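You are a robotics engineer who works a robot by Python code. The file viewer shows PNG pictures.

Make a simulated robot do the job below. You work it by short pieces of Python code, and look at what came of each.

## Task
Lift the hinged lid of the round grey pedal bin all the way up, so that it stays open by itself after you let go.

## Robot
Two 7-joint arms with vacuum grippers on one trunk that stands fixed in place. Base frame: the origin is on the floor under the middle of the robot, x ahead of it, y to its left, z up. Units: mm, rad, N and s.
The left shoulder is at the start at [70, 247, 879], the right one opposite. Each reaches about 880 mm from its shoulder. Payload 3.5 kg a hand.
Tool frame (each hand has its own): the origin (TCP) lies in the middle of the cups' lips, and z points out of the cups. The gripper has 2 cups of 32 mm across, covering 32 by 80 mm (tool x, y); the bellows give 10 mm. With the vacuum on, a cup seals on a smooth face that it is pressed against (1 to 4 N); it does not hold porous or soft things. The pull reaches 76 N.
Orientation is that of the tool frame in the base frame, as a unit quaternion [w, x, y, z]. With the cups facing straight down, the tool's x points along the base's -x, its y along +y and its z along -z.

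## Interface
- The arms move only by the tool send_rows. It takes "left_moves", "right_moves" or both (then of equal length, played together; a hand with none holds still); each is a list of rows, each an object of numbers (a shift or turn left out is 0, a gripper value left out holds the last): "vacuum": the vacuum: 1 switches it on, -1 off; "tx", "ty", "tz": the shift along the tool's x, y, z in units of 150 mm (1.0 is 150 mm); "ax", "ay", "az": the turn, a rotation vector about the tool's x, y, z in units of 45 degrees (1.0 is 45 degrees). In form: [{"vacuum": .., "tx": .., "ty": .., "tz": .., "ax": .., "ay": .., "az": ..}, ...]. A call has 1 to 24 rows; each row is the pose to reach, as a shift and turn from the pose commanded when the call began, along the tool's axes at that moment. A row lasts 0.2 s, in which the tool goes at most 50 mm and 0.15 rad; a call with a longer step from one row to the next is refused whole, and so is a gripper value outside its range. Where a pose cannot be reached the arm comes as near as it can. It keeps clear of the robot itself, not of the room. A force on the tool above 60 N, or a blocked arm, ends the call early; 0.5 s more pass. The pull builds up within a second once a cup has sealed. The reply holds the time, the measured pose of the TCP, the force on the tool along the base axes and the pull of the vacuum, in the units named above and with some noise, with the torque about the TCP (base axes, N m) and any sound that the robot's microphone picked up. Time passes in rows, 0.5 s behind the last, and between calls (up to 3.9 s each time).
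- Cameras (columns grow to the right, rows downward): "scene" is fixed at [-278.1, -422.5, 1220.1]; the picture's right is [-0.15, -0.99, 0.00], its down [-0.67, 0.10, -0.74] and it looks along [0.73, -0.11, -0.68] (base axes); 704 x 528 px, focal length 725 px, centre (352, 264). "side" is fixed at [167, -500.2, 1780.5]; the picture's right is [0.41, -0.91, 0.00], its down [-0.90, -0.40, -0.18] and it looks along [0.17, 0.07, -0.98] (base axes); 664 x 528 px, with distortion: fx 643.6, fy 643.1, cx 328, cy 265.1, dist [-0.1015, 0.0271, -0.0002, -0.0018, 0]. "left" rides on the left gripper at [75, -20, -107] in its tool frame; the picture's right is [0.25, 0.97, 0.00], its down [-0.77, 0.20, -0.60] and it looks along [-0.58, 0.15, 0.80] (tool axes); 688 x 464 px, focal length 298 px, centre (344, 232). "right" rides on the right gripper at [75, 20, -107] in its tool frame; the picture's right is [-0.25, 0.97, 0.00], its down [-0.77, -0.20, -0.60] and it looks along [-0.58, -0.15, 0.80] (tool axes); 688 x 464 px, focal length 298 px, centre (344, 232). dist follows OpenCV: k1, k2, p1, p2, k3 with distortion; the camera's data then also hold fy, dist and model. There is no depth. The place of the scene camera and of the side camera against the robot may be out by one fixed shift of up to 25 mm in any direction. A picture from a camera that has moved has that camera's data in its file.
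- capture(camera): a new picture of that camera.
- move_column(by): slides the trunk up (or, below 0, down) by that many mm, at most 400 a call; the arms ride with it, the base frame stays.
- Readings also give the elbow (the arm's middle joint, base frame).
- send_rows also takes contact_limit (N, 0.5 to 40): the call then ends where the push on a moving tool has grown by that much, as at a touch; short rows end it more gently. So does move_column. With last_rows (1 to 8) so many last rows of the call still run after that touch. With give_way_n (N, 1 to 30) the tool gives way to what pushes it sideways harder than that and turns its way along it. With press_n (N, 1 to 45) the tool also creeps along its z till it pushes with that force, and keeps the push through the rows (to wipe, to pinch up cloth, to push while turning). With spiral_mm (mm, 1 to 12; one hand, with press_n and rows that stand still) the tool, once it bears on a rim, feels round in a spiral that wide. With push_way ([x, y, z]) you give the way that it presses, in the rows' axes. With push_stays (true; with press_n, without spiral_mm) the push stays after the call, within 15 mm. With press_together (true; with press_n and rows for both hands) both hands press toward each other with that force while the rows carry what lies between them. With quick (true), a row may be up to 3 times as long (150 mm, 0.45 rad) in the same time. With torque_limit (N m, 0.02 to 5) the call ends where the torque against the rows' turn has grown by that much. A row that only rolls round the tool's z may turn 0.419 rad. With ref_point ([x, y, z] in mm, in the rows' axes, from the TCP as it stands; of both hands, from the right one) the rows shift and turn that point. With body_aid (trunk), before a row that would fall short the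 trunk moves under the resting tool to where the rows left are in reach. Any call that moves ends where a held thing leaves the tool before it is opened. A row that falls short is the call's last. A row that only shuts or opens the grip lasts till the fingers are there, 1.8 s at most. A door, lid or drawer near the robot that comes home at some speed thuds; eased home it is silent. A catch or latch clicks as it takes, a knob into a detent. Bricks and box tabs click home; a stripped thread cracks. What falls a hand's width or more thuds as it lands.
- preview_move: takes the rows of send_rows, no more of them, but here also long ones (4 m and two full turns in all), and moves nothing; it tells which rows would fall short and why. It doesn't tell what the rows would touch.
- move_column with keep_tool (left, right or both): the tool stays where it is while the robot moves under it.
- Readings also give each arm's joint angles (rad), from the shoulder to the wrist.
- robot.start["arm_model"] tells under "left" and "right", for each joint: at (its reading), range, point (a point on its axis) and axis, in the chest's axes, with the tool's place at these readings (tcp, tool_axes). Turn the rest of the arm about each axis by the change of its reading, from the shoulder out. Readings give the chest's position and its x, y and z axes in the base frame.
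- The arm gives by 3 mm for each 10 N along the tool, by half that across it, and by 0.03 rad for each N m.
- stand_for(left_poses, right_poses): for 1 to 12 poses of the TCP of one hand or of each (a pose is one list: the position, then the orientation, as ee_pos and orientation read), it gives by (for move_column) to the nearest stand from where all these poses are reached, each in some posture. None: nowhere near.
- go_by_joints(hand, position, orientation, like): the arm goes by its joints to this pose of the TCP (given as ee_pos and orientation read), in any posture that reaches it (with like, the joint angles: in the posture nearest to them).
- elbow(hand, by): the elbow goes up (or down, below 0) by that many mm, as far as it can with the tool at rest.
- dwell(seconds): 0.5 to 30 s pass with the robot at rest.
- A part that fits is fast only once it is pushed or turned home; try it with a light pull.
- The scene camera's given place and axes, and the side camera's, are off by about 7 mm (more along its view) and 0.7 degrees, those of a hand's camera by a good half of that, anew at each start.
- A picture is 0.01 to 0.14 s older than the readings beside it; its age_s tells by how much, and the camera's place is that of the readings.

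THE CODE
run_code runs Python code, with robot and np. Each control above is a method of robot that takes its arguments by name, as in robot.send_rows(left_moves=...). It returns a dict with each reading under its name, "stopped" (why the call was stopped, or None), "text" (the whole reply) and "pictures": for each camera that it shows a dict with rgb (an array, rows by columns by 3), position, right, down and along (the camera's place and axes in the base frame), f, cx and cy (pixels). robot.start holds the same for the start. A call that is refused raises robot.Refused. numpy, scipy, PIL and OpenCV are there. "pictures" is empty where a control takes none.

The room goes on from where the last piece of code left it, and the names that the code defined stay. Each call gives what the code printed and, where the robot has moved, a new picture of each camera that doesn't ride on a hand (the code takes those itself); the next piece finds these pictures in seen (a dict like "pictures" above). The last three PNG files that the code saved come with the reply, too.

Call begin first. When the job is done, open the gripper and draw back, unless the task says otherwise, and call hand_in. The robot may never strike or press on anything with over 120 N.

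Request:
begin()

```text
The code runs in /workdir/runs/start0.
time: 0.0
left_ee_pos: [382.0, -70.0, 761.4]
left_orientation: [-0.001, 0.0, 1.0, -0.001]
left_contact_force: [-0.3, 0.2, -0.1]
left_moment: [-0.02, 0.01, -0.01]
left_pull: 0.0
left_joint angles: [2.365, -0.093, 1.218, 1.866, 0.904, -0.632, 0.466]
left_elbow: [325.6, 182.2, 1123.7]
right_ee_pos: [322.8, -472.3, 780.6]
right_orientation: [-0.001, 0.001, 1.0, 0.0]
right_contact_force: [-0.5, 0.8, 0.6]
right_moment: [-0.01, -0.01, -0.02]
right_pull: 0.0
right_joint angles: [2.943, 0.134, -0.735, 2.262, -0.044, -0.642, -0.719]
right_elbow: [160.5, -316.0, 1218.6]
trunk travel left (down, up): [-375.0, 465.0]
chest position: [0.8, -0.3, 878.7]
chest axes: [[1.0, 0.0, -0.0001], [0.0, 1.0, 0.0002], [0.0001, -0.0002, 1.0]]
at 0 s; pictures: scene, side
```

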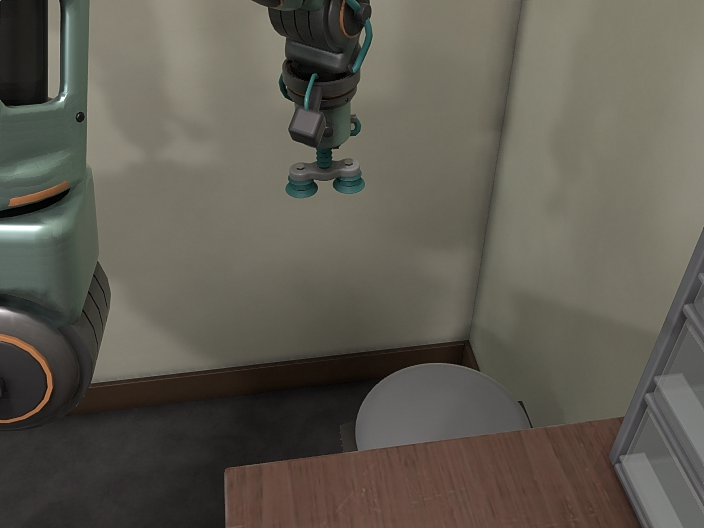

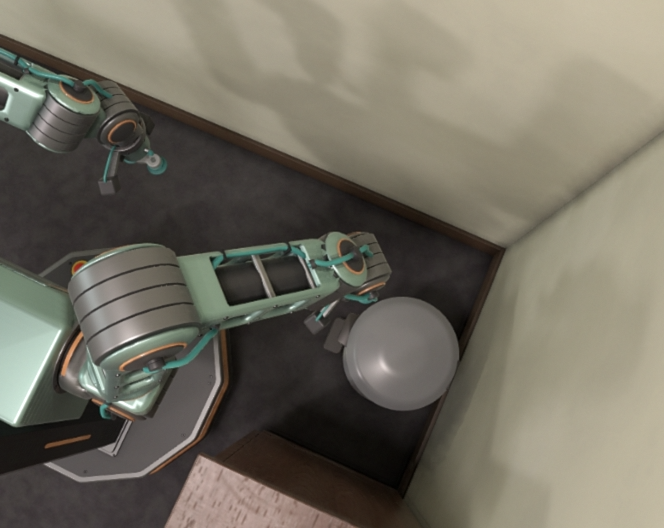

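```python
from PIL import Image
import cv2
def save(p,name,s=1):
    im=Image.fromarray(p['rgb'])
    if s!=1: im=im.resize((int(im.width*s),int(im.height*s)),Image.LANCZOS)
    im.save(name)
print(robot.start.keys())
for k,p in robot.start['pictures'].items():
    print(k,{a:b for a,b in p.items() if a!='rgb'})
print(robot.start['arm_model'])
r=robot.capture(camera='right'); print(r['text']); pr0=r['pictures']['right']; save(pr0,'r.png',1.5)
print({a:b for a,b in pr0.items() if a!='rgb'})
r=robot.capture(camera='left'); pl0=r['pictures']['left']; save(pl0,'l.png',1.5)
save(robot.start['pictures']['side'],'side.png',2)
```

```text
dict_keys(['stopped', 'text', 'time', 'left_ee_pos', 'left_orientation', 'left_contact_force', 'left_moment', 'left_pull', 'left_joint angles', 'left_elbow', 'right_ee_pos', 'right_orientation', 'right_contact_force', 'right_moment', 'right_pull', 'right_joint angles', 'right_elbow', 'trunk travel left (down, up)', 'chest position', 'chest axes', 'pictures', 'arm_model'])
scene {'position': array([-278.1, -422.5, 1220.1]), 'right': array([-0.146 , -0.9893,  0.    ]), 'down': array([-0.6702,  0.0989, -0.7356]), 'along': array([ 0.7277, -0.1074, -0.6775]), 'f': 725.3, 'cx': 352.0, 'cy': 264.0, 'age_s': 0.044}
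right {'position': array([ 249. , -450.9,  887.6]), 'right': array([2.531e-01, 9.675e-01, 7.000e-04]), 'down': array([ 0.7699, -0.2018,  0.6054]), 'along': array([ 0.5858, -0.1527, -0.796 ]), 'f': 298.0, 'cx': 344.0, 'cy': 232.0, 'age_s': 0.039}
left {'position': array([307.1, -89.9, 868. ]), 'right': array([-2.543e-01,  9.671e-01,  1.000e-04]), 'down': array([0.7717, 0.2029, 0.6028]), 'along': array([ 0.583 ,  0.1534, -0.7979]), 'f': 298.0, 'cx': 344.0, 'cy': 232.0, 'age_s': 0.03}
side {'position': array([ 167. , -500.2, 1780.5]), 'right': array([ 0.407 , -0.9134,  0.    ]), 'down': array([-0.898 , -0.4001, -0.1832]), 'along': array([ 0.1673,  0.0745, -0.9831]), 'f': 643.6, 'cx': 328.0, 'cy': 265.1, 'fy': 643.1, 'dist': array([-0.1015,  0.0271, -0.0002, -0.0018,  0.    ]), 'model': 'radial', 'age_s': 0.02}
{'left': {'at': [2.3644, -0.0932, 1.21841, 1.86593, 0.90373, -0.63268, 0.46583], 'range': [[-1.15192, 2.96706], [-0.40143, 2.56563], [-2.56563, 2.56563], [0.03491, 2.51327], [-1.46608, 1.46608], [-2.00713, 2.00713], [-3.00197, 3.00197]], 'point': [[69.9, 174.4, 0.1], [69.9, 246.9, 0.0], [144.7, 236.9, 76.1], [325.1, 184.6, 244.2], [340.8, -48.6, 135.1], [381.7, -69.3, 72.4], [381.6, -69.4, 17.4]], 'axis': [[0.0, -1.0, 0.0002], [-0.7129, 0.0001, 0.7013], [-0.6982, 0.093, -0.7098], [0.6916, 0.3436, -0.6353], [0.7218, -0.3608, 0.5907], [-0.4485, -0.8938, 0.0022], [0.0017, 0.0016, 1.0]], 'slides': [False, False, False, False, False, False, False], 'tcp': [381.4, -69.6, -117.6], 'tool_axes': [[-1.0, -0.0007, 0.0017], [-0.0007, 1.0, -0.0016], [-0.0017, -0.0016, -1.0]]}, 'right': {'at': [2.94332, 0.13422, -0.73513, 2.26282, -0.04346, -0.64211, -0.7182], 'range': [[-1.15192, 2.96706], [-0.40143, 2.56563], [-2.56563, 2.56563], [0.03491, 2.51327], [-1.46608, 1.46608], [-2.00713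, 2.00713], [-3.00197, 3.00197]], 'point': [[69.9, -174.0, 0.1], [69.9, -246.6, 0.1], [90.8, -260.9, 104.3], [161.6, -315.0, 340.0], [288.4, -440.5, 153.7], [323.5, -471.2, 91.5], [323.5, -471.2, 36.5]], 'axis': [[0.0, -1.0, 0.0002], [0.9804, 0.0, -0.1968], [0.1951, -0.1336, 0.9716], [0.6771, 0.7351, -0.0348], [-0.603, 0.527, -0.5989], [-0.6581, -0.7529, 0.0], [0.0001, -0.0001, -1.0]], 'slides': [False, False, False, False, False, False, False], 'tcp': [323.5, -471.2, -98.5], 'tool_axes': [[-1.0, 0.0001, -0.0001], [0.0001, 1.0, -0.0001], [0.0001, -0.0001, -1.0]]}}
taken
{'position': array([ 249. , -450.9,  887.6]), 'right': array([2.531e-01, 9.675e-01, 7.000e-04]), 'down': array([ 0.7699, -0.2018,  0.6054]), 'along': array([ 0.5858, -0.1527, -0.796 ]), 'f': 298.0, 'cx': 344.0, 'cy': 232.0, 'age_s': 0.039}
at 0 s; pictures: r.png, l.png, side.png
```

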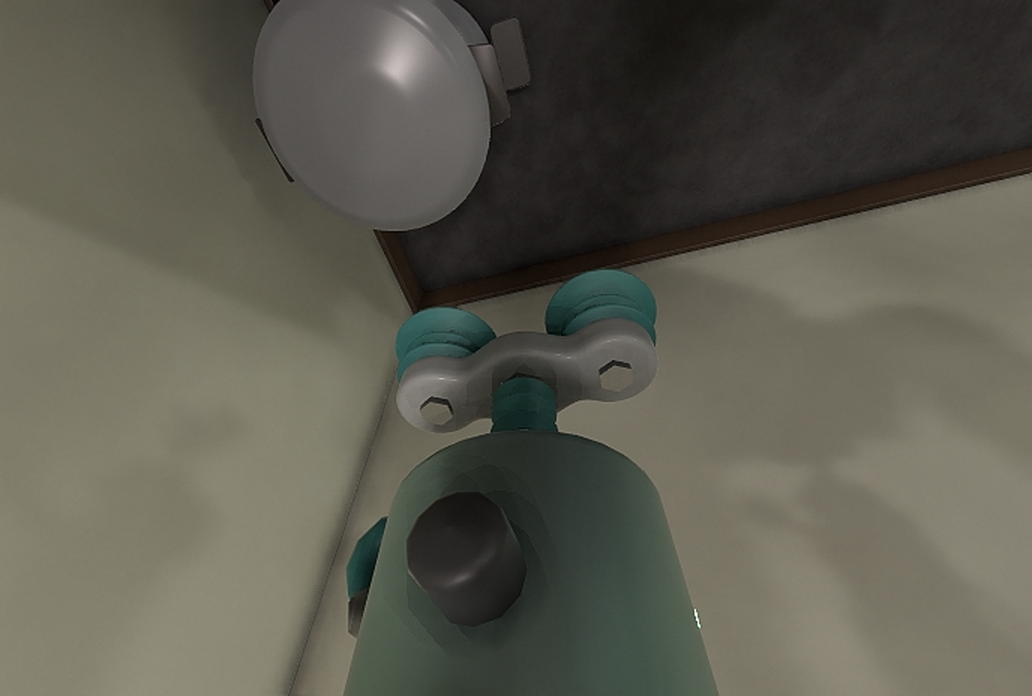

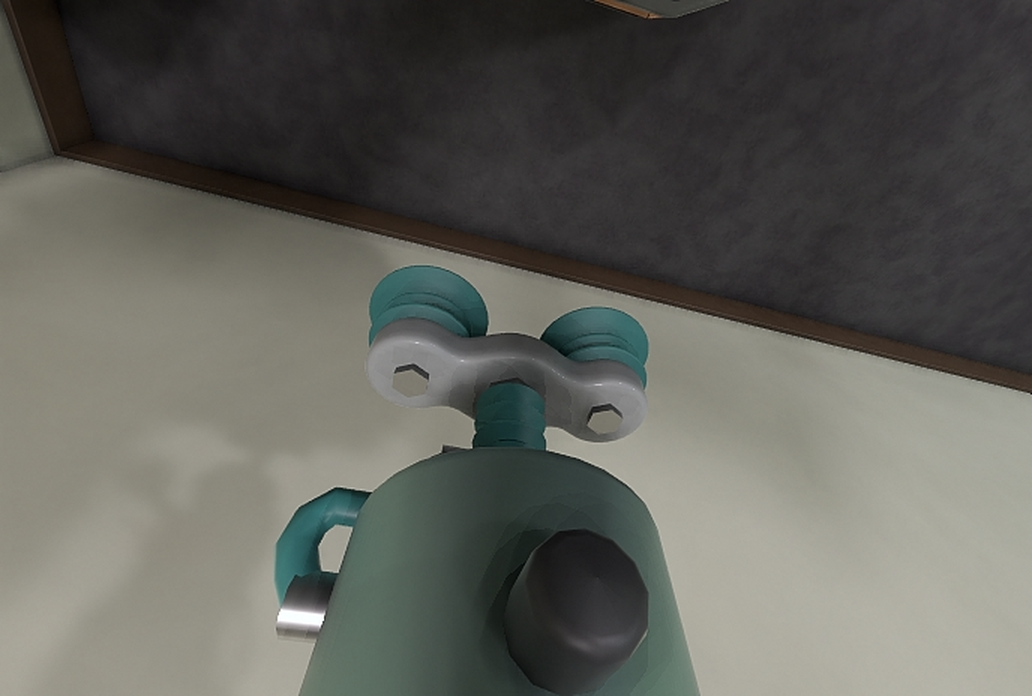

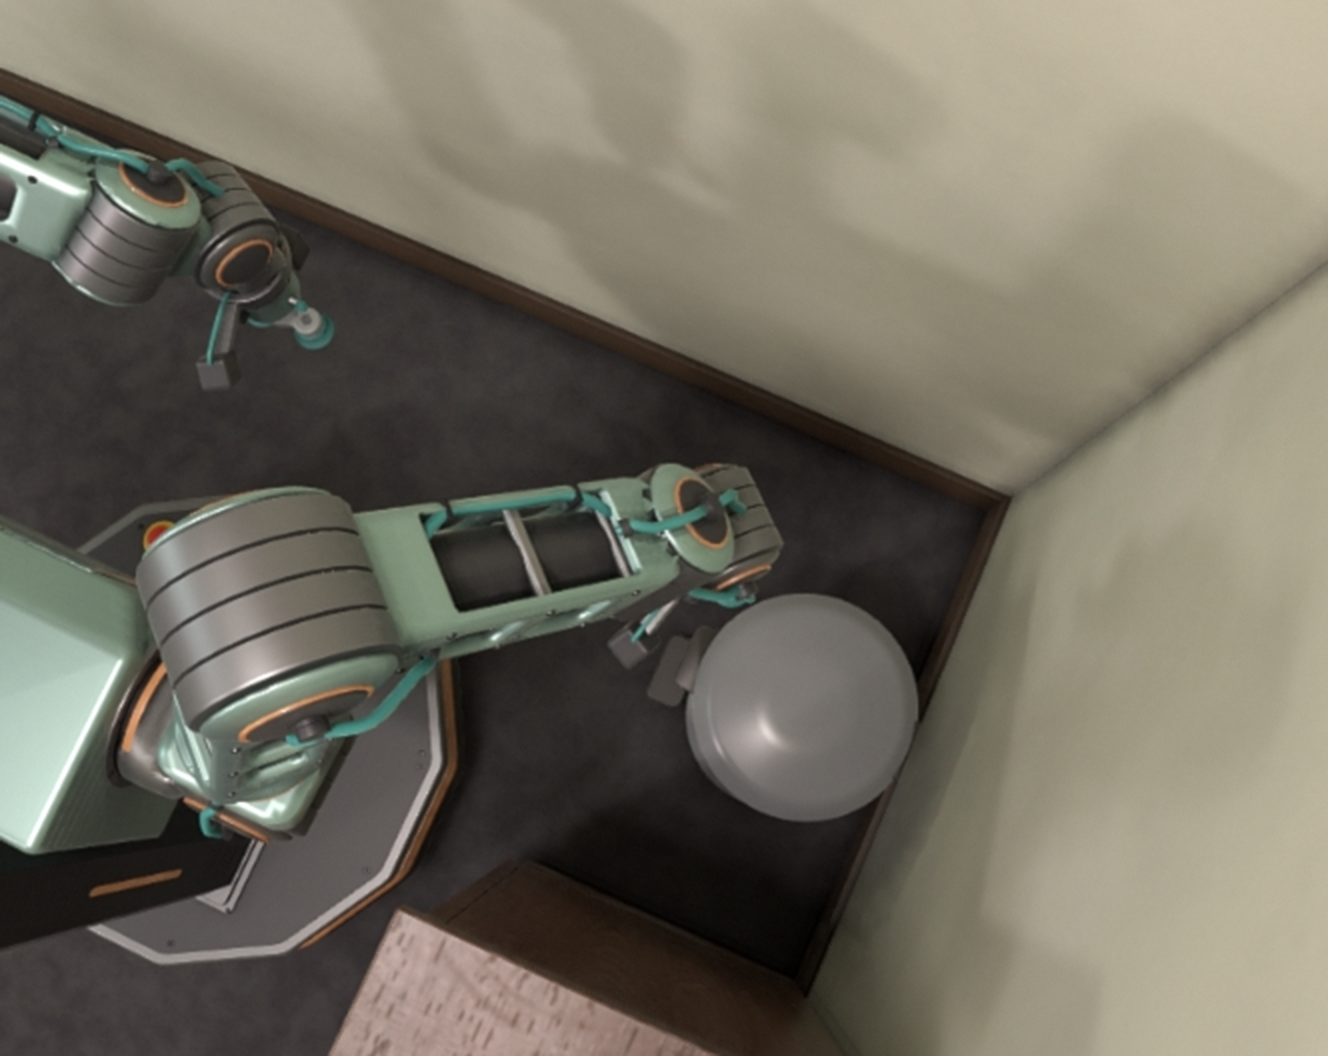

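```python
from scipy.spatial.transform import Rotation as Rot
from scipy.optimize import least_squares
np.set_printoptions(precision=3,suppress=True)
def ray(p,u,v):
    if 'dist' in p:
        K=np.array([[p['f'],0,p['cx']],[0,p['fy'],p['cy']],[0,0,1]])
        x,y=cv2.undistortPoints(np.array([[[u,v]]],float),K,np.array(p['dist'],float))[0,0]
    else:
        x,y=(u-p['cx'])/p['f'],(v-p['cy'])/p['f']
    d=p['along']+x*p['right']+y*p['down']
    return np.array(p['position'],float),d/np.linalg.norm(d)
def proj(p,X):
    X=np.atleast_2d(X)-p['position']
    c=np.stack([X@p['right'],X@p['down'],X@p['along']],1)
    if 'dist' in p:
        K=np.array([[p['f'],0,p['cx']],[0,p['fy'],p['cy']],[0,0,1]])
        return cv2.projectPoints(c,np.zeros(3),np.zeros(3),K,np.array(p['dist'],float))[0][:,0]
    return np.stack([p['cx']+p['f']*c[:,0]/c[:,2],p['cy']+p['f']*c[:,1]/c[:,2]],1)
def onz(p,u,v,z):
    o,d=ray(p,u,v); return o+d*(z-o[2])/d[2]
def tri(*obs):
    A=np.zeros((3,3));b=np.zeros(3);rs=[]
    for p,u,v in obs:
        o,d=ray(p,u,v);M=np.eye(3)-np.outer(d,d);A+=M;b+=M@o;rs.append((o,d))
    X=np.linalg.solve(A,b)
    return X,[float(np.linalg.norm(np.cross(X-o,d))) for o,d in rs]
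sc0=robot.start['pictures']['scene'];sd0=robot.start['pictures']['side']
print('corner top of skirt',tri((sc0,469,340),(sd0,506,248),(pr0,416/1.5,313/1.5)))
print('counter corner',tri((sc0,225,468),(sd0,200,455)))
print('floor corner', onz(sd0,494,254,0), onz(pr0,413/1.5,286/1.5,0))
print('cabinet foot', onz(sd0,263,431,0),onz(sd0,398,489,0))
for z in (300,350,400,450):
    print(z,onz(sd0,402,353,z),onz(pr0,372/1.5,100/1.5,z))
Image.fromarray(sc0['rgb'][330:480,320:560]).resize((1200,750),Image.LANCZOS).save('a.png')
Image.fromarray(sd0['rgb'][270:430,300:480]).resize((1080,960),Image.LANCZOS).save('b.png')
Image.fromarray(pr0['rgb'][0:180,140:380]).resize((1200,900),Image.LANCZOS).save('c.png')
```

```text
corner top of skirt (array([ 709.429, -807.993,   48.272]), [13.319747109676264, 7.29573293802858, 8.190960666169504])
counter corner (array([  -6.658, -373.163,  795.818]), [4.391521710624587, 4.3915217106245406])
floor corner [ 691.652 -783.786    0.   ] [ 673.262 -801.496    0.   ]
cabinet foot [ -18.653 -390.824    0.   ] [ -11.073 -785.26     0.   ]
300 [ 300.759 -626.274  300.   ] [ 289.026 -633.816  300.   ]
350 [ 296.242 -622.016  350.   ] [ 285.62  -618.251  350.   ]
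400 [ 291.725 -617.758  400.   ] [ 282.214 -602.687  400.   ]
450 [ 287.207 -613.5    450.   ] [ 278.808 -587.122  450.   ]
at 0 s; pictures: a.png, b.png, c.png
```

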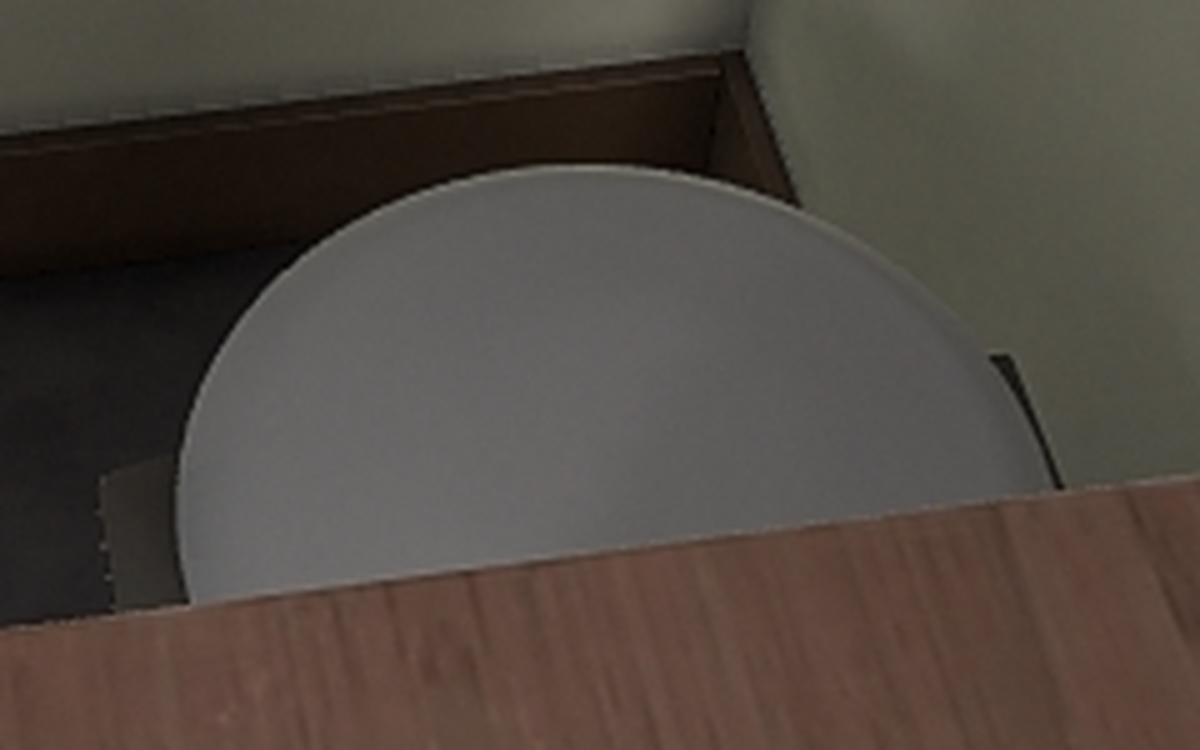

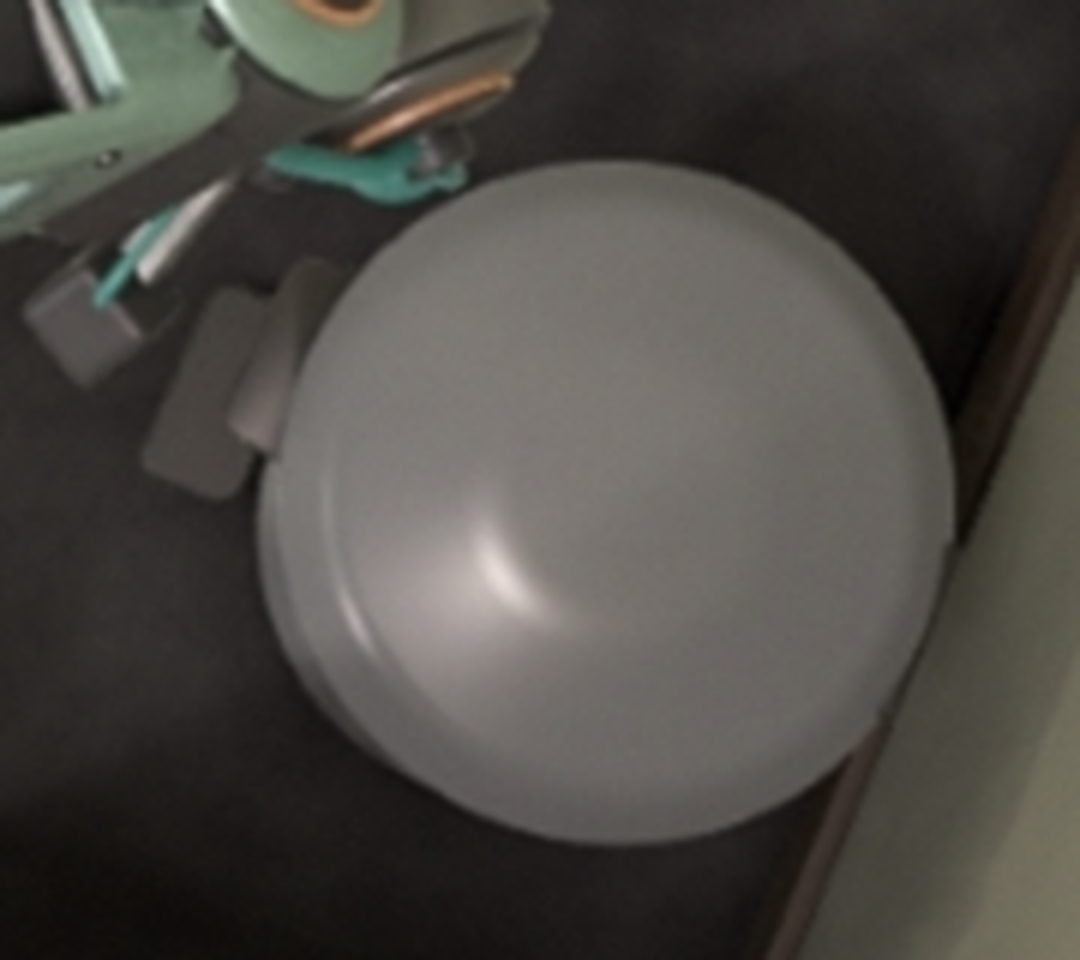

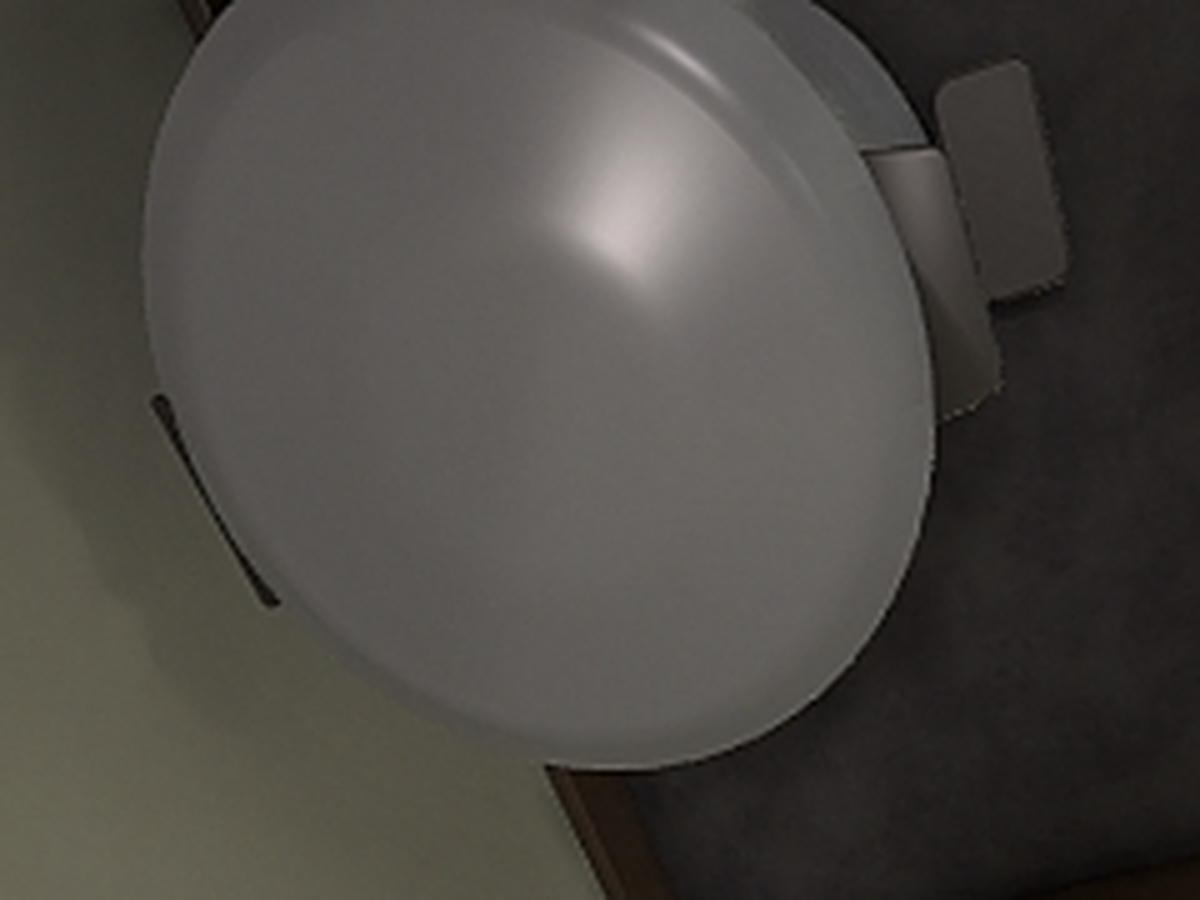

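```python
def q2R(q): return Rot.from_quat([q[1],q[2],q[3],q[0]])
def R2q(R):
    q=R.as_quat(); return [float(q[3]),float(q[0]),float(q[1]),float(q[2])]
last=robot.start
cmd={h:(np.array(last[h+'_ee_pos'],float),q2R(last[h+'_orientation'])) for h in('left','right')}
def rows_for(h,poses,base=None):
    p0,R0=base if base is not None else cmd[h]
    rows=[]
    for p,R in poses:
        t=R0.inv().apply(np.array(p,float)-p0)/150; a=(R0.inv()*R).as_rotvec()/(np.pi/4)
        rows.append(dict(tx=float(t[0]),ty=float(t[1]),tz=float(t[2]),ax=float(a[0]),ay=float(a[1]),az=float(a[2])))
    return rows
def interp(a,b,step=30,astep=0.1,n=None):
    p0,R0=a;p1,R1=b;p1=np.array(p1,float)
    rv=(R0.inv()*R1).as_rotvec()
    if n is None: n=max(1,int(np.ceil(max(np.linalg.norm(p1-p0)/step,np.linalg.norm(rv)/astep))))
    return [(p0+(p1-p0)*k/n,R0*Rot.from_rotvec(rv*k/n)) for k in range(1,n+1)]
def meas(h,r=None):
    r=r or last
    return np.array(r[h+'_ee_pos'],float),q2R(r[h+'_orientation'])
def brief(r,h='right'):
    print('t',r['time'],h,'pos',r[h+'_ee_pos'],'q',r[h+'_orientation'],'F',r[h+'_contact_force'],'M',r[h+'_moment'],'pull',r[h+'_pull'],'\n   j',r[h+'_joint angles'],'elb',r[h+'_elbow'],'chest z',r['chest position'][2],'stopped',r['stopped'])
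    ex=[l for l in r['text'].split('\n') if not l.startswith(('time','left_','right_','trunk travel','chest '))]
    if ex: print('   ',ex)
def run(h,poses,**kw):
    global last
    for i in range(0,len(poses),24):
        ch=poses[i:i+24]
        r=robot.send_rows(**{h+'_moves':rows_for(h,ch)},**kw); last=r
        pm,Rm=meas(h)
        if r['stopped'] or np.linalg.norm(pm-ch[-1][0])>6:
            cmd[h]=(pm,Rm); brief(r,h); print('!! short/stopped'); return r
        cmd[h]=(np.array(ch[-1][0],float),ch[-1][1])
    brief(r,h); return r
def goto(h,p,R=None,step=30,astep=0.1,**kw):
    return run(h,interp(cmd[h],(p,R if R is not None else cmd[h][1]),step,astep),**kw)
def prev(h,poses,base=None):
    r=robot.preview_move(**{h+'_moves':rows_for(h,poses,base)}); print(r['text']); return r
def cap(c,name=None,s=1.5):
    p=robot.capture(camera=c)['pictures'][c]
    if name: save(p,name,s)
    return p
Rdown=q2R([0,0,1,0])
def Rz(d): return Rot.from_euler('z',d,degrees=True)
def Rx(d): return Rot.from_euler('x',d,degrees=True)
def Ry(d): return Rot.from_euler('y',d,degrees=True)
print('hinge far end',tri((sc0,320+1003/5,330+357/5),(pr0,140+272/5,603/5)))
print('hinge near end',tri((sd0,300+885/6,270+718/6),(pr0,140+158/5,400/5)))
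print('hinge far end',tri((sd0,300+950/6,270+545/6),(pr0,140+272/5,603/5)))
print('tab near corner',tri((sd0,300+232/6,270+425/6),(pr0,140+940/5,150/5)))
prev('right',interp(cmd['right'],([300,-480,620],Rz(-30)*Rdown)))
```

```text
hinge far end (array([ 345.943, -770.167,  316.803]), [4.577848907295233, 4.577848907295162])
hinge near end (array([ 267.067, -745.403,  352.69 ]), [4.531806539771701, 4.5318065397715195])
hinge far end (array([ 333.304, -741.271,  360.711]), [3.7561370946680515, 3.75613709466801])
tab near corner (array([ 270.97 , -483.337,  290.892]), [3.128678857766948, 3.1286788577669196])
every row is in reach
at 0 s; pictures: scene, side
```

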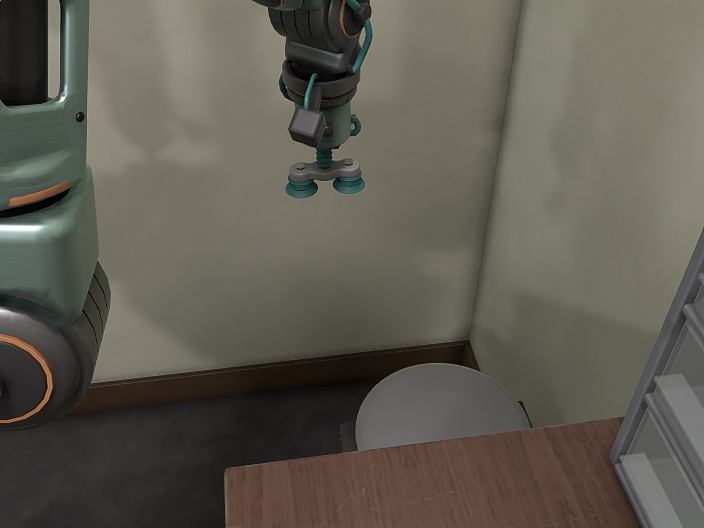

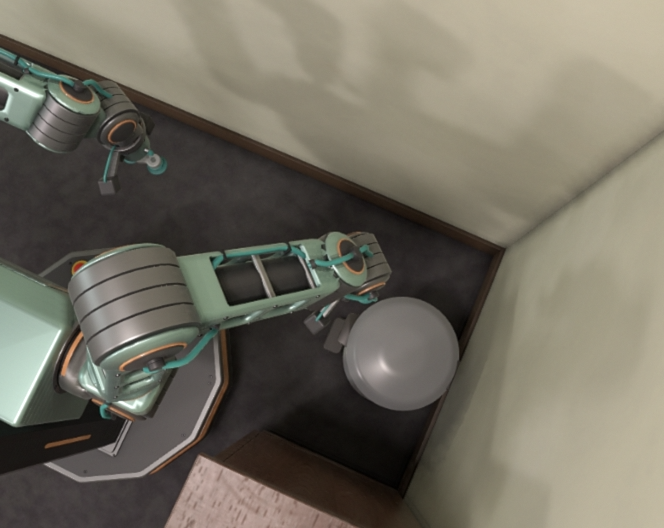

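```python
r=goto('right',[340,-520,600],Rz(-40)*Rdown)
robot.dwell(seconds=0.5)
pr1=cap('right','r1.png')
r=goto('right',[400,-520,520],Rz(-90)*Rdown)
robot.dwell(seconds=0.5)
pr2=cap('right','r2.png')
```

```text
t 2.0 right pos [342.0, -518.3, 599.4] q [0.0, 0.341, 0.94, 0.0] F [0.2, 0.3, 0.0] M [0.0, -0.04, 0.01] pull 0.1 
   j [2.426, 0.424, -0.702, 2.11, -0.194, -0.232, -0.044] elb [293.4, -414.3, 1102.1] chest z 878.3 stopped None
    ["right joints allow a turn about the tool's z of: [3.142, -3.142]"]
t 4.8 right pos [402.3, -518.5, 520.5] q [-0.001, 0.707, 0.707, 0.002] F [-0.6, -0.4, 1.3] M [0.01, 0.01, 0.0] pull 0.1 
   j [2.203, 0.572, -0.401, 1.869, -0.024, -0.225, 0.892] elb [323.3, -450.9, 1030.6] chest z 878.3 stopped None
    ["right joints allow a turn about the tool's z of: [2.443, -4.363]"]
at 5 s; pictures: scene, side, r1.png, r2.png
```

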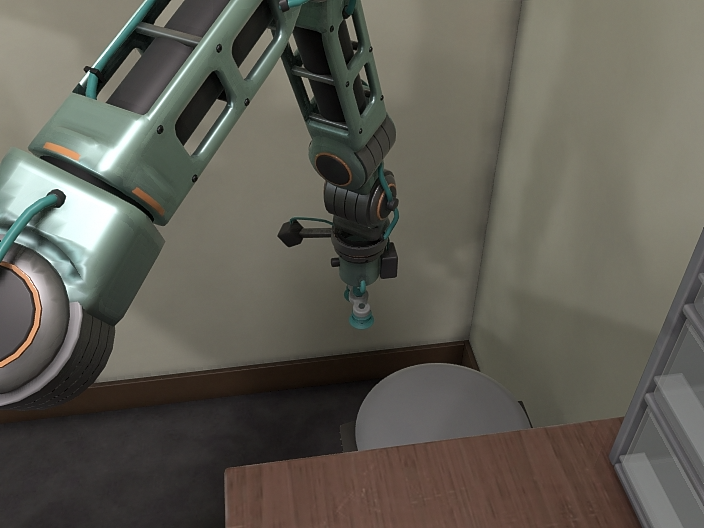

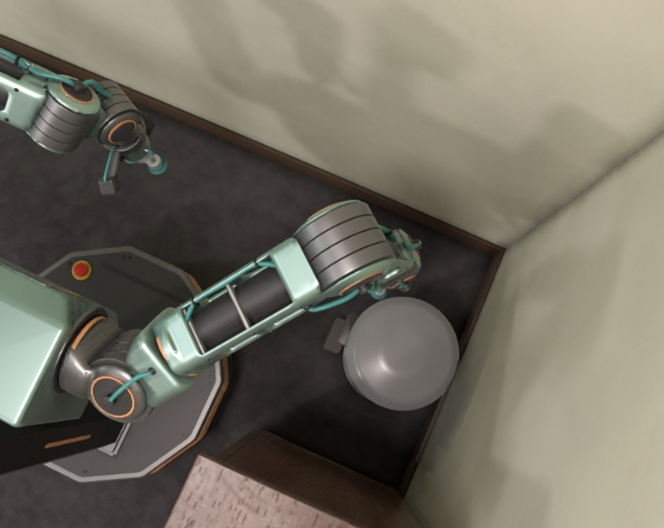

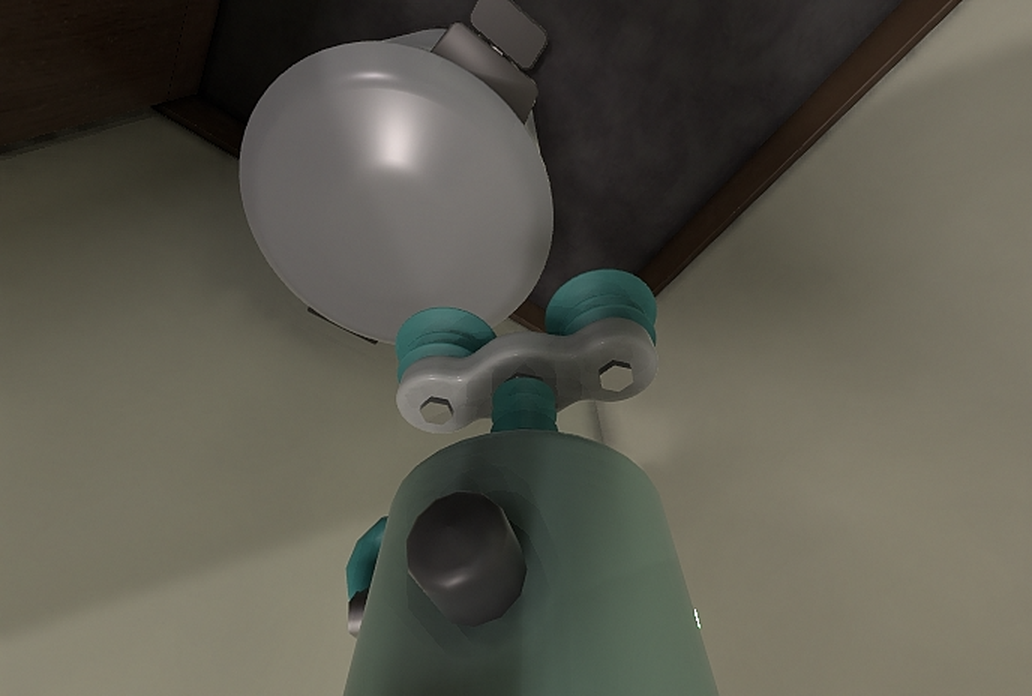

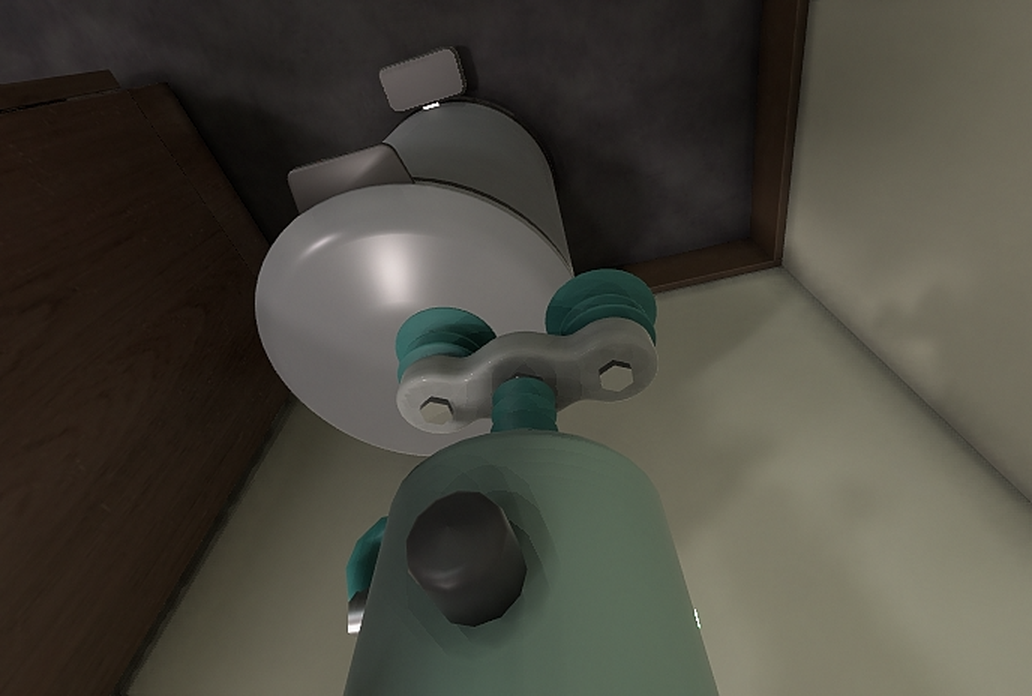

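```python
def crop(p,x0,y0,x1,y1,s,name,gain=1.0):
    a=np.clip(p['rgb'][y0:y1,x0:x1].astype(float)*gain,0,255).astype(np.uint8)
    Image.fromarray(a).resize(((x1-x0)*s,(y1-y0)*s),Image.BICUBIC).save(name)
crop(pr1,150,0,390,240,4,'a.png',1.5)
crop(pr2,160,20,400,320,4,'b.png',1.5)
```

```text
at 5 s; pictures: a.png, b.png
```

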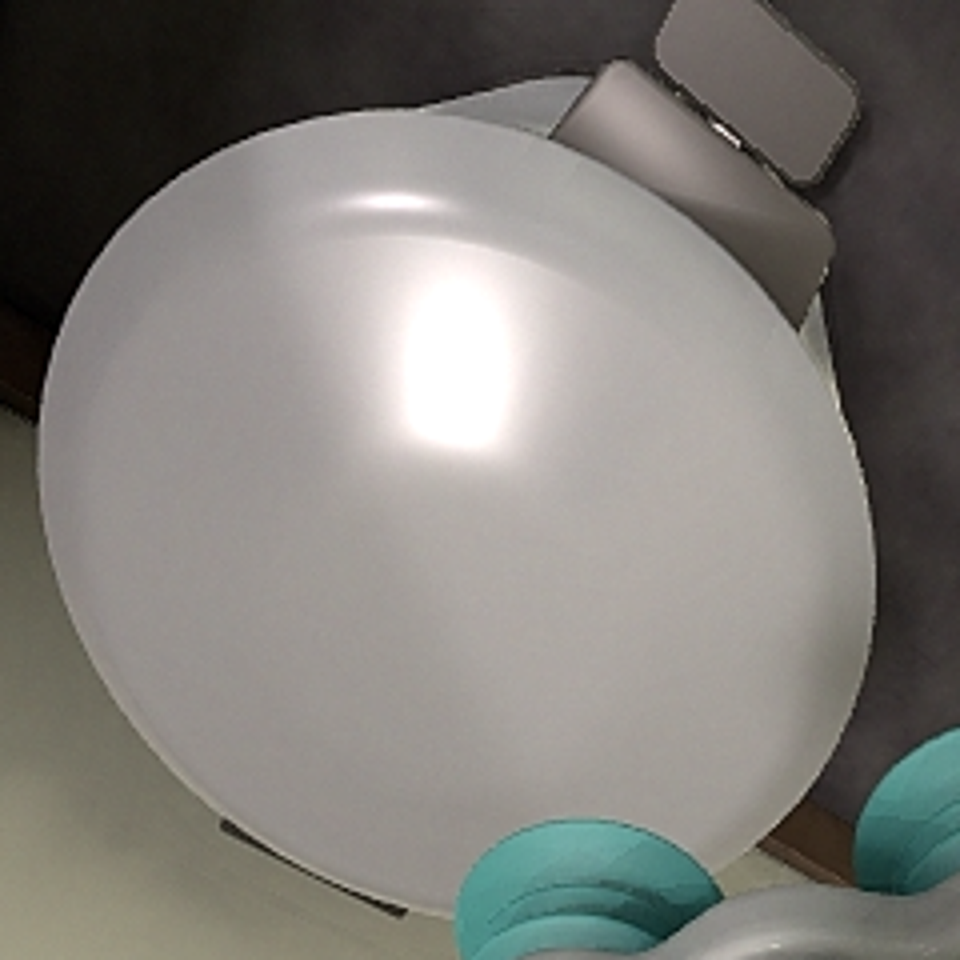

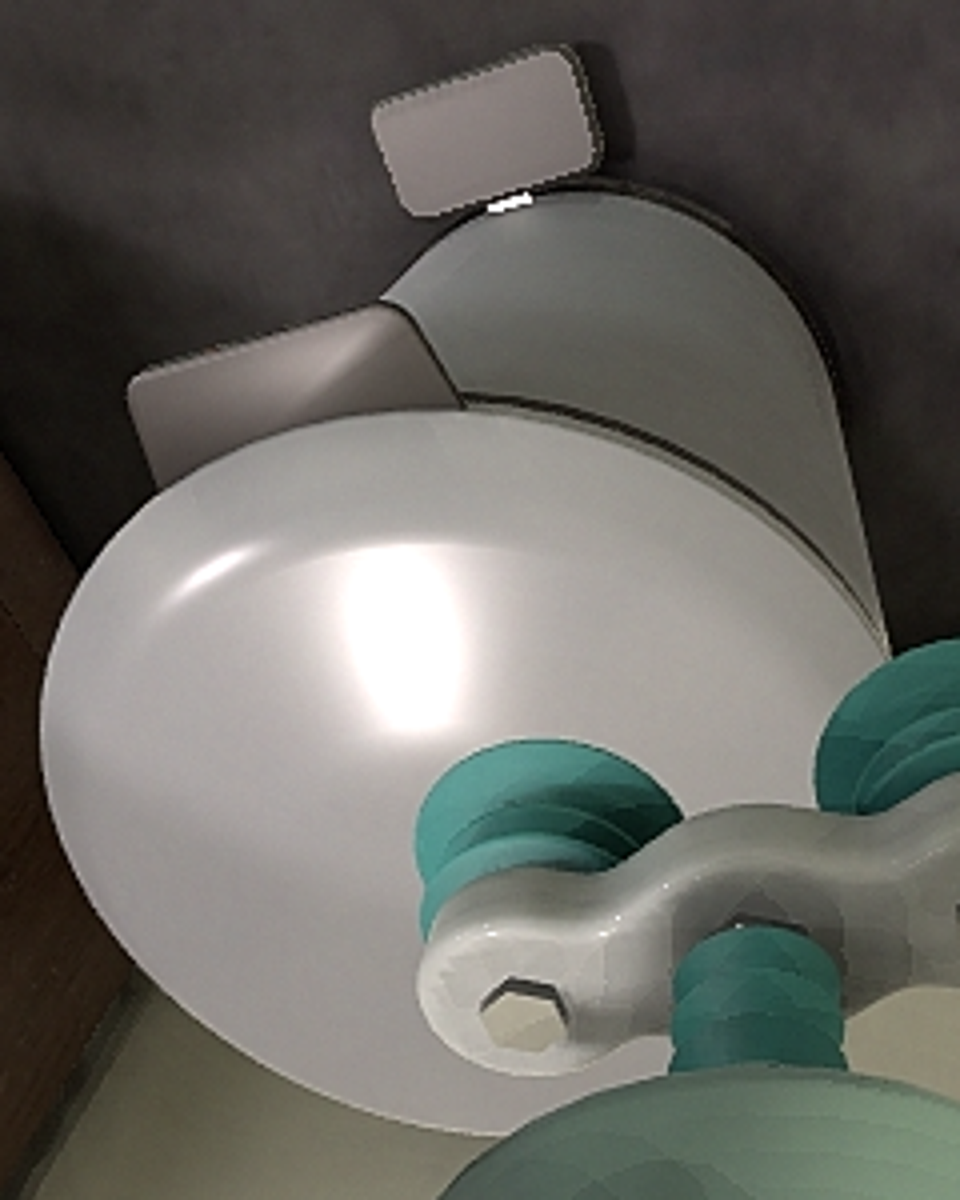

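```python
A0=lambda X,Y:(pr0,140+X/5,Y/5); A1=lambda X,Y:(pr1,150+X/4,Y/4); A2=lambda X,Y:(pr2,160+X/4,20+Y/4)
print('tab -x corner',tri(A0(941,150),A1(620,60),A2(130,382)))
print('tab +x corner',tri(A0(1000,390),A1(836,238),A2(395,306)))
print('hinge -x',tri(A0(155,400),A1(222,826)))
print('hinge +x',tri(A0(270,604),A1(403,915)))
print('wall corner',tri((pr0,416/1.5,313/1.5),(pr2,782/1.5,266/1.5)))
print('wall line', tri((pr0,416/1.5,313/1.5),(pr2,782/1.5,266/1.5),(pl0,57/1.5,153/1.5)))
print('pedal',tri(A0(1066,280),A1(858,105),A2(565,52)))
```

```text
tab -x corner (array([ 271.689, -482.619,  354.596]), [2.056964743848003, 0.22508316368180314, 1.8420920288303269])
tab +x corner (array([ 336.414, -482.001,  359.91 ]), [1.924104955245533, 0.8600235902080523, 1.8606577866167444])
hinge -x (array([ 270.819, -740.735,  363.643]), [0.0744690137048118, 0.07446901370497304])
hinge +x (array([ 336.723, -740.289,  363.437]), [0.013031186053192046, 0.013031186053300255])
wall corner (array([ 679.551, -774.78 ,  115.555]), [1.2510519667641924, 1.2510519667643634])
wall line (array([ 695.935, -792.53 ,   75.383]), [4.482139259170442, 8.078168160713908, 9.915325550361477])
pedal (array([ 347.271, -456.453,   63.769]), [3.091348778033782, 1.9191088447932911, 1.5498999876331923])
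at 5 s; pictures: none, as the robot has not moved
```

```python
XC=304.
H=np.array([XC,-737.,359.])
def Rt(phi,top=True,yaw=0): return Rz(yaw)*Rx(-(90-phi))*Rz(90 if top else -90)*Rdown
def arcpose(th,rad,R,top=True):
    c=H+rad*np.array([0,np.cos(np.radians(th)),np.sin(np.radians(th))])
    up=R.apply([1,0,0])*(1 if top else -1)
    return (c-16*up,R)
for top in (True,False):
  for phi in (10,25):
    R=Rt(phi,top)
    mid=(np.array([330,-440,520.]),Rz(0 if top else -90)*Rdown)
    mid2=(np.array([330,-440,520.]),Rz(89 if top else -90)*Rdown)
    ps=[mid,mid2,(np.array([XC,-440,480.]),R),(np.array([XC,-440,325.]),R)]+[arcpose(t,240,R,top) for t in range(0,100,8)]
    print(top,phi); prev('right',ps)
print(onz(sd0,228,380,200),onz(sd0,228,380,100))
```

```text
True 10
every row is in reach
True 25
every row is in reach
False 10
every row is in reach
False 25
every row is in reach
[  77.536 -274.32   200.   ] [  71.875 -260.028  100.   ]
at 5 s; pictures: scene, side
```

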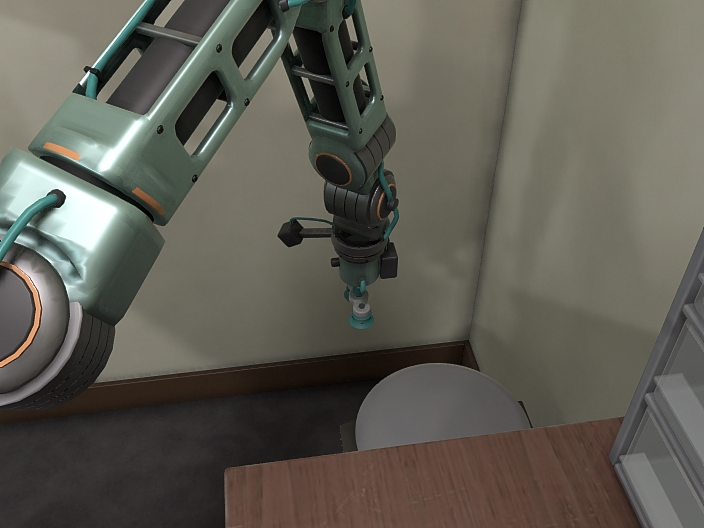

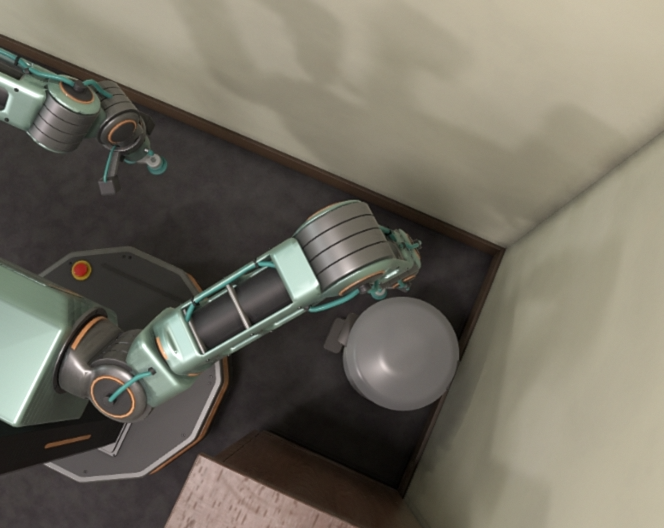

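```python
r=goto('left',[382,100,770])
r=goto('right',[330,-470,560],Rz(0)*Rdown)
r=goto('right',[330,-470,560],Rz(90)*Rdown)
R=Rt(45)
r=goto('right',[XC,-470,480],R,step=20,astep=0.08)
robot.dwell(seconds=0.5)
pr3=cap('right','r3.png')
```

```text
t 7.0 left pos [380.0, 100.2, 770.1] q [-0.001, 0.0, 1.0, -0.001] F [0.5, -0.4, 0.0] M [-0.01, 0.03, 0.0] pull 0.1 
   j [2.459, 0.344, 1.08, 2.238, 0.93, -0.564, 0.3] elb [298.7, 343.2, 1138.3] chest z 878.8 stopped None
    ["left joints allow a turn about the tool's z of: [3.316, -2.618]"]
t 10.7 right pos [331.9, -468.8, 559.4] q [0.001, 0.0, 1.0, 0.0] F [-0.4, -0.5, -0.5] M [-0.03, 0.03, 0.0] pull 0.1 
   j [2.274, 0.358, -0.625, 2.208, -0.267, -0.038, -0.653] elb [336.8, -390.5, 1071.8] chest z 878.8 stopped None
    ["right joints allow a turn about the tool's z of: [3.665, -2.443]"]
t 14.3 right pos [332.2, -469.3, 559.7] q [0.001, 0.707, -0.707, 0.001] F [0.2, -1.1, 0.4] M [0.0, -0.01, -0.02] pull 0.1 
   j [2.192, 0.255, -0.716, 2.206, -0.436, -0.03, -2.192] elb [365.9, -357.0, 1058.3] chest z 878.2 stopped None
    ["right joints allow a turn about the tool's z of: [5.236, -0.873]"]
t 16.7 right pos [305.7, -468.6, 478.7] q [-0.269, -0.653, 0.654, -0.27] F [-0.4, -0.3, -0.4] M [0.02, 0.01, 0.0] pull 0.1 
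   j [1.646, -0.237, -0.344, 2.208, 0.438, 0.368, -1.19] elb [420.2, -172.5, 876.5] chest z 879.1 stopped None
    ["right joints allow a turn about the tool's z of: [4.363, -1.745]"]
at 17 s; pictures: scene, side, r3.png
```

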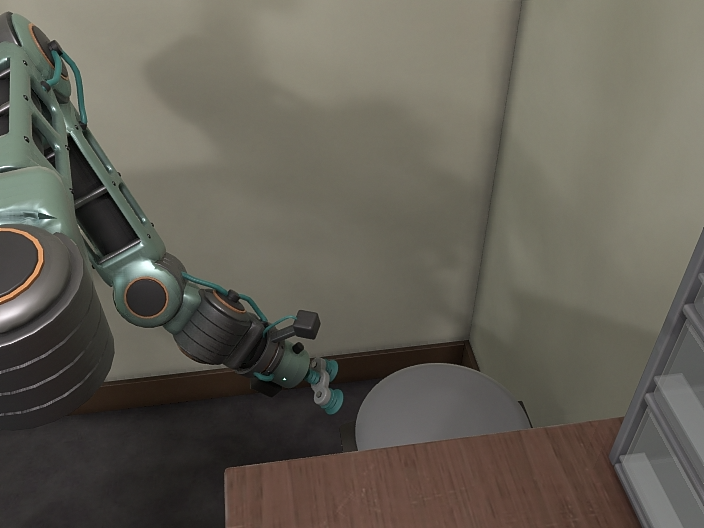

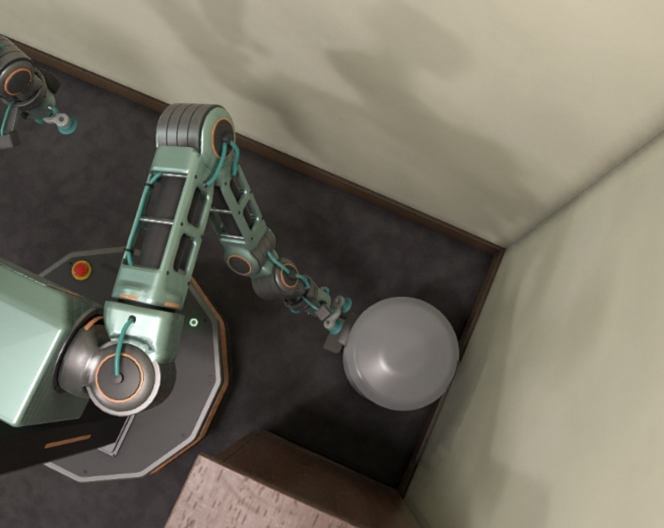

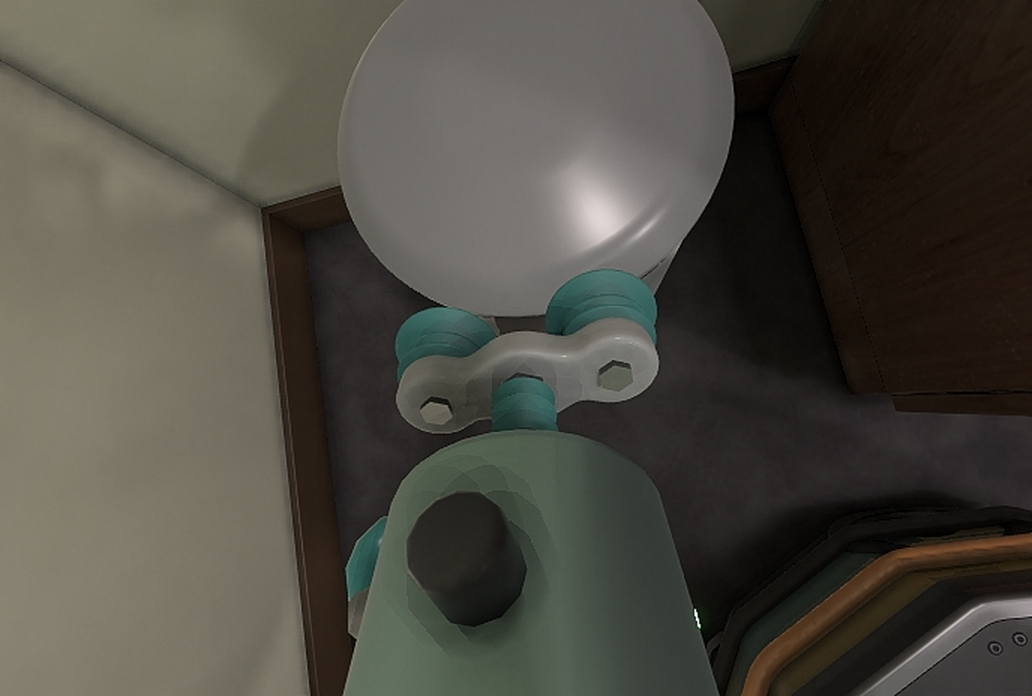

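```python
R=Rt(15)
r=goto('right',[XC-1,-430,400],R,step=20,astep=0.08)
robot.dwell(seconds=0.5)
pr4=cap('right','r4.png')
r=goto('right',[XC-1,-430,310],R,step=20,astep=0.08)
robot.dwell(seconds=0.5)
pr5=cap('right','r5.png')
```

```text
t 19.0 right pos [304.6, -429.5, 399.9] q [-0.432, -0.56, 0.562, -0.428] F [0.6, 0.2, 0.5] M [0.01, 0.01, -0.02] pull 0.0 
   j [1.176, -0.283, -0.103, 1.642, 1.21, -0.152, -1.052] elb [376.2, -149.9, 717.7] chest z 878.9 stopped None
    ["right joints allow a turn about the tool's z of: [4.014, -1.047]"]
t 20.9 right pos [303.8, -429.2, 308.8] q [0.432, 0.561, -0.561, 0.43] F [-0.2, -0.4, -0.2] M [0.02, -0.04, 0.05] pull 0.1 
   j [0.897, -0.269, -0.227, 1.192, 1.201, -0.253, -1.213] elb [323.1, -159.5, 640.0] chest z 878.9 stopped None
    ["right joints allow a turn about the tool's z of: [4.363, -0.524]"]
at 21 s; pictures: scene, side, r4.png, r5.png
```

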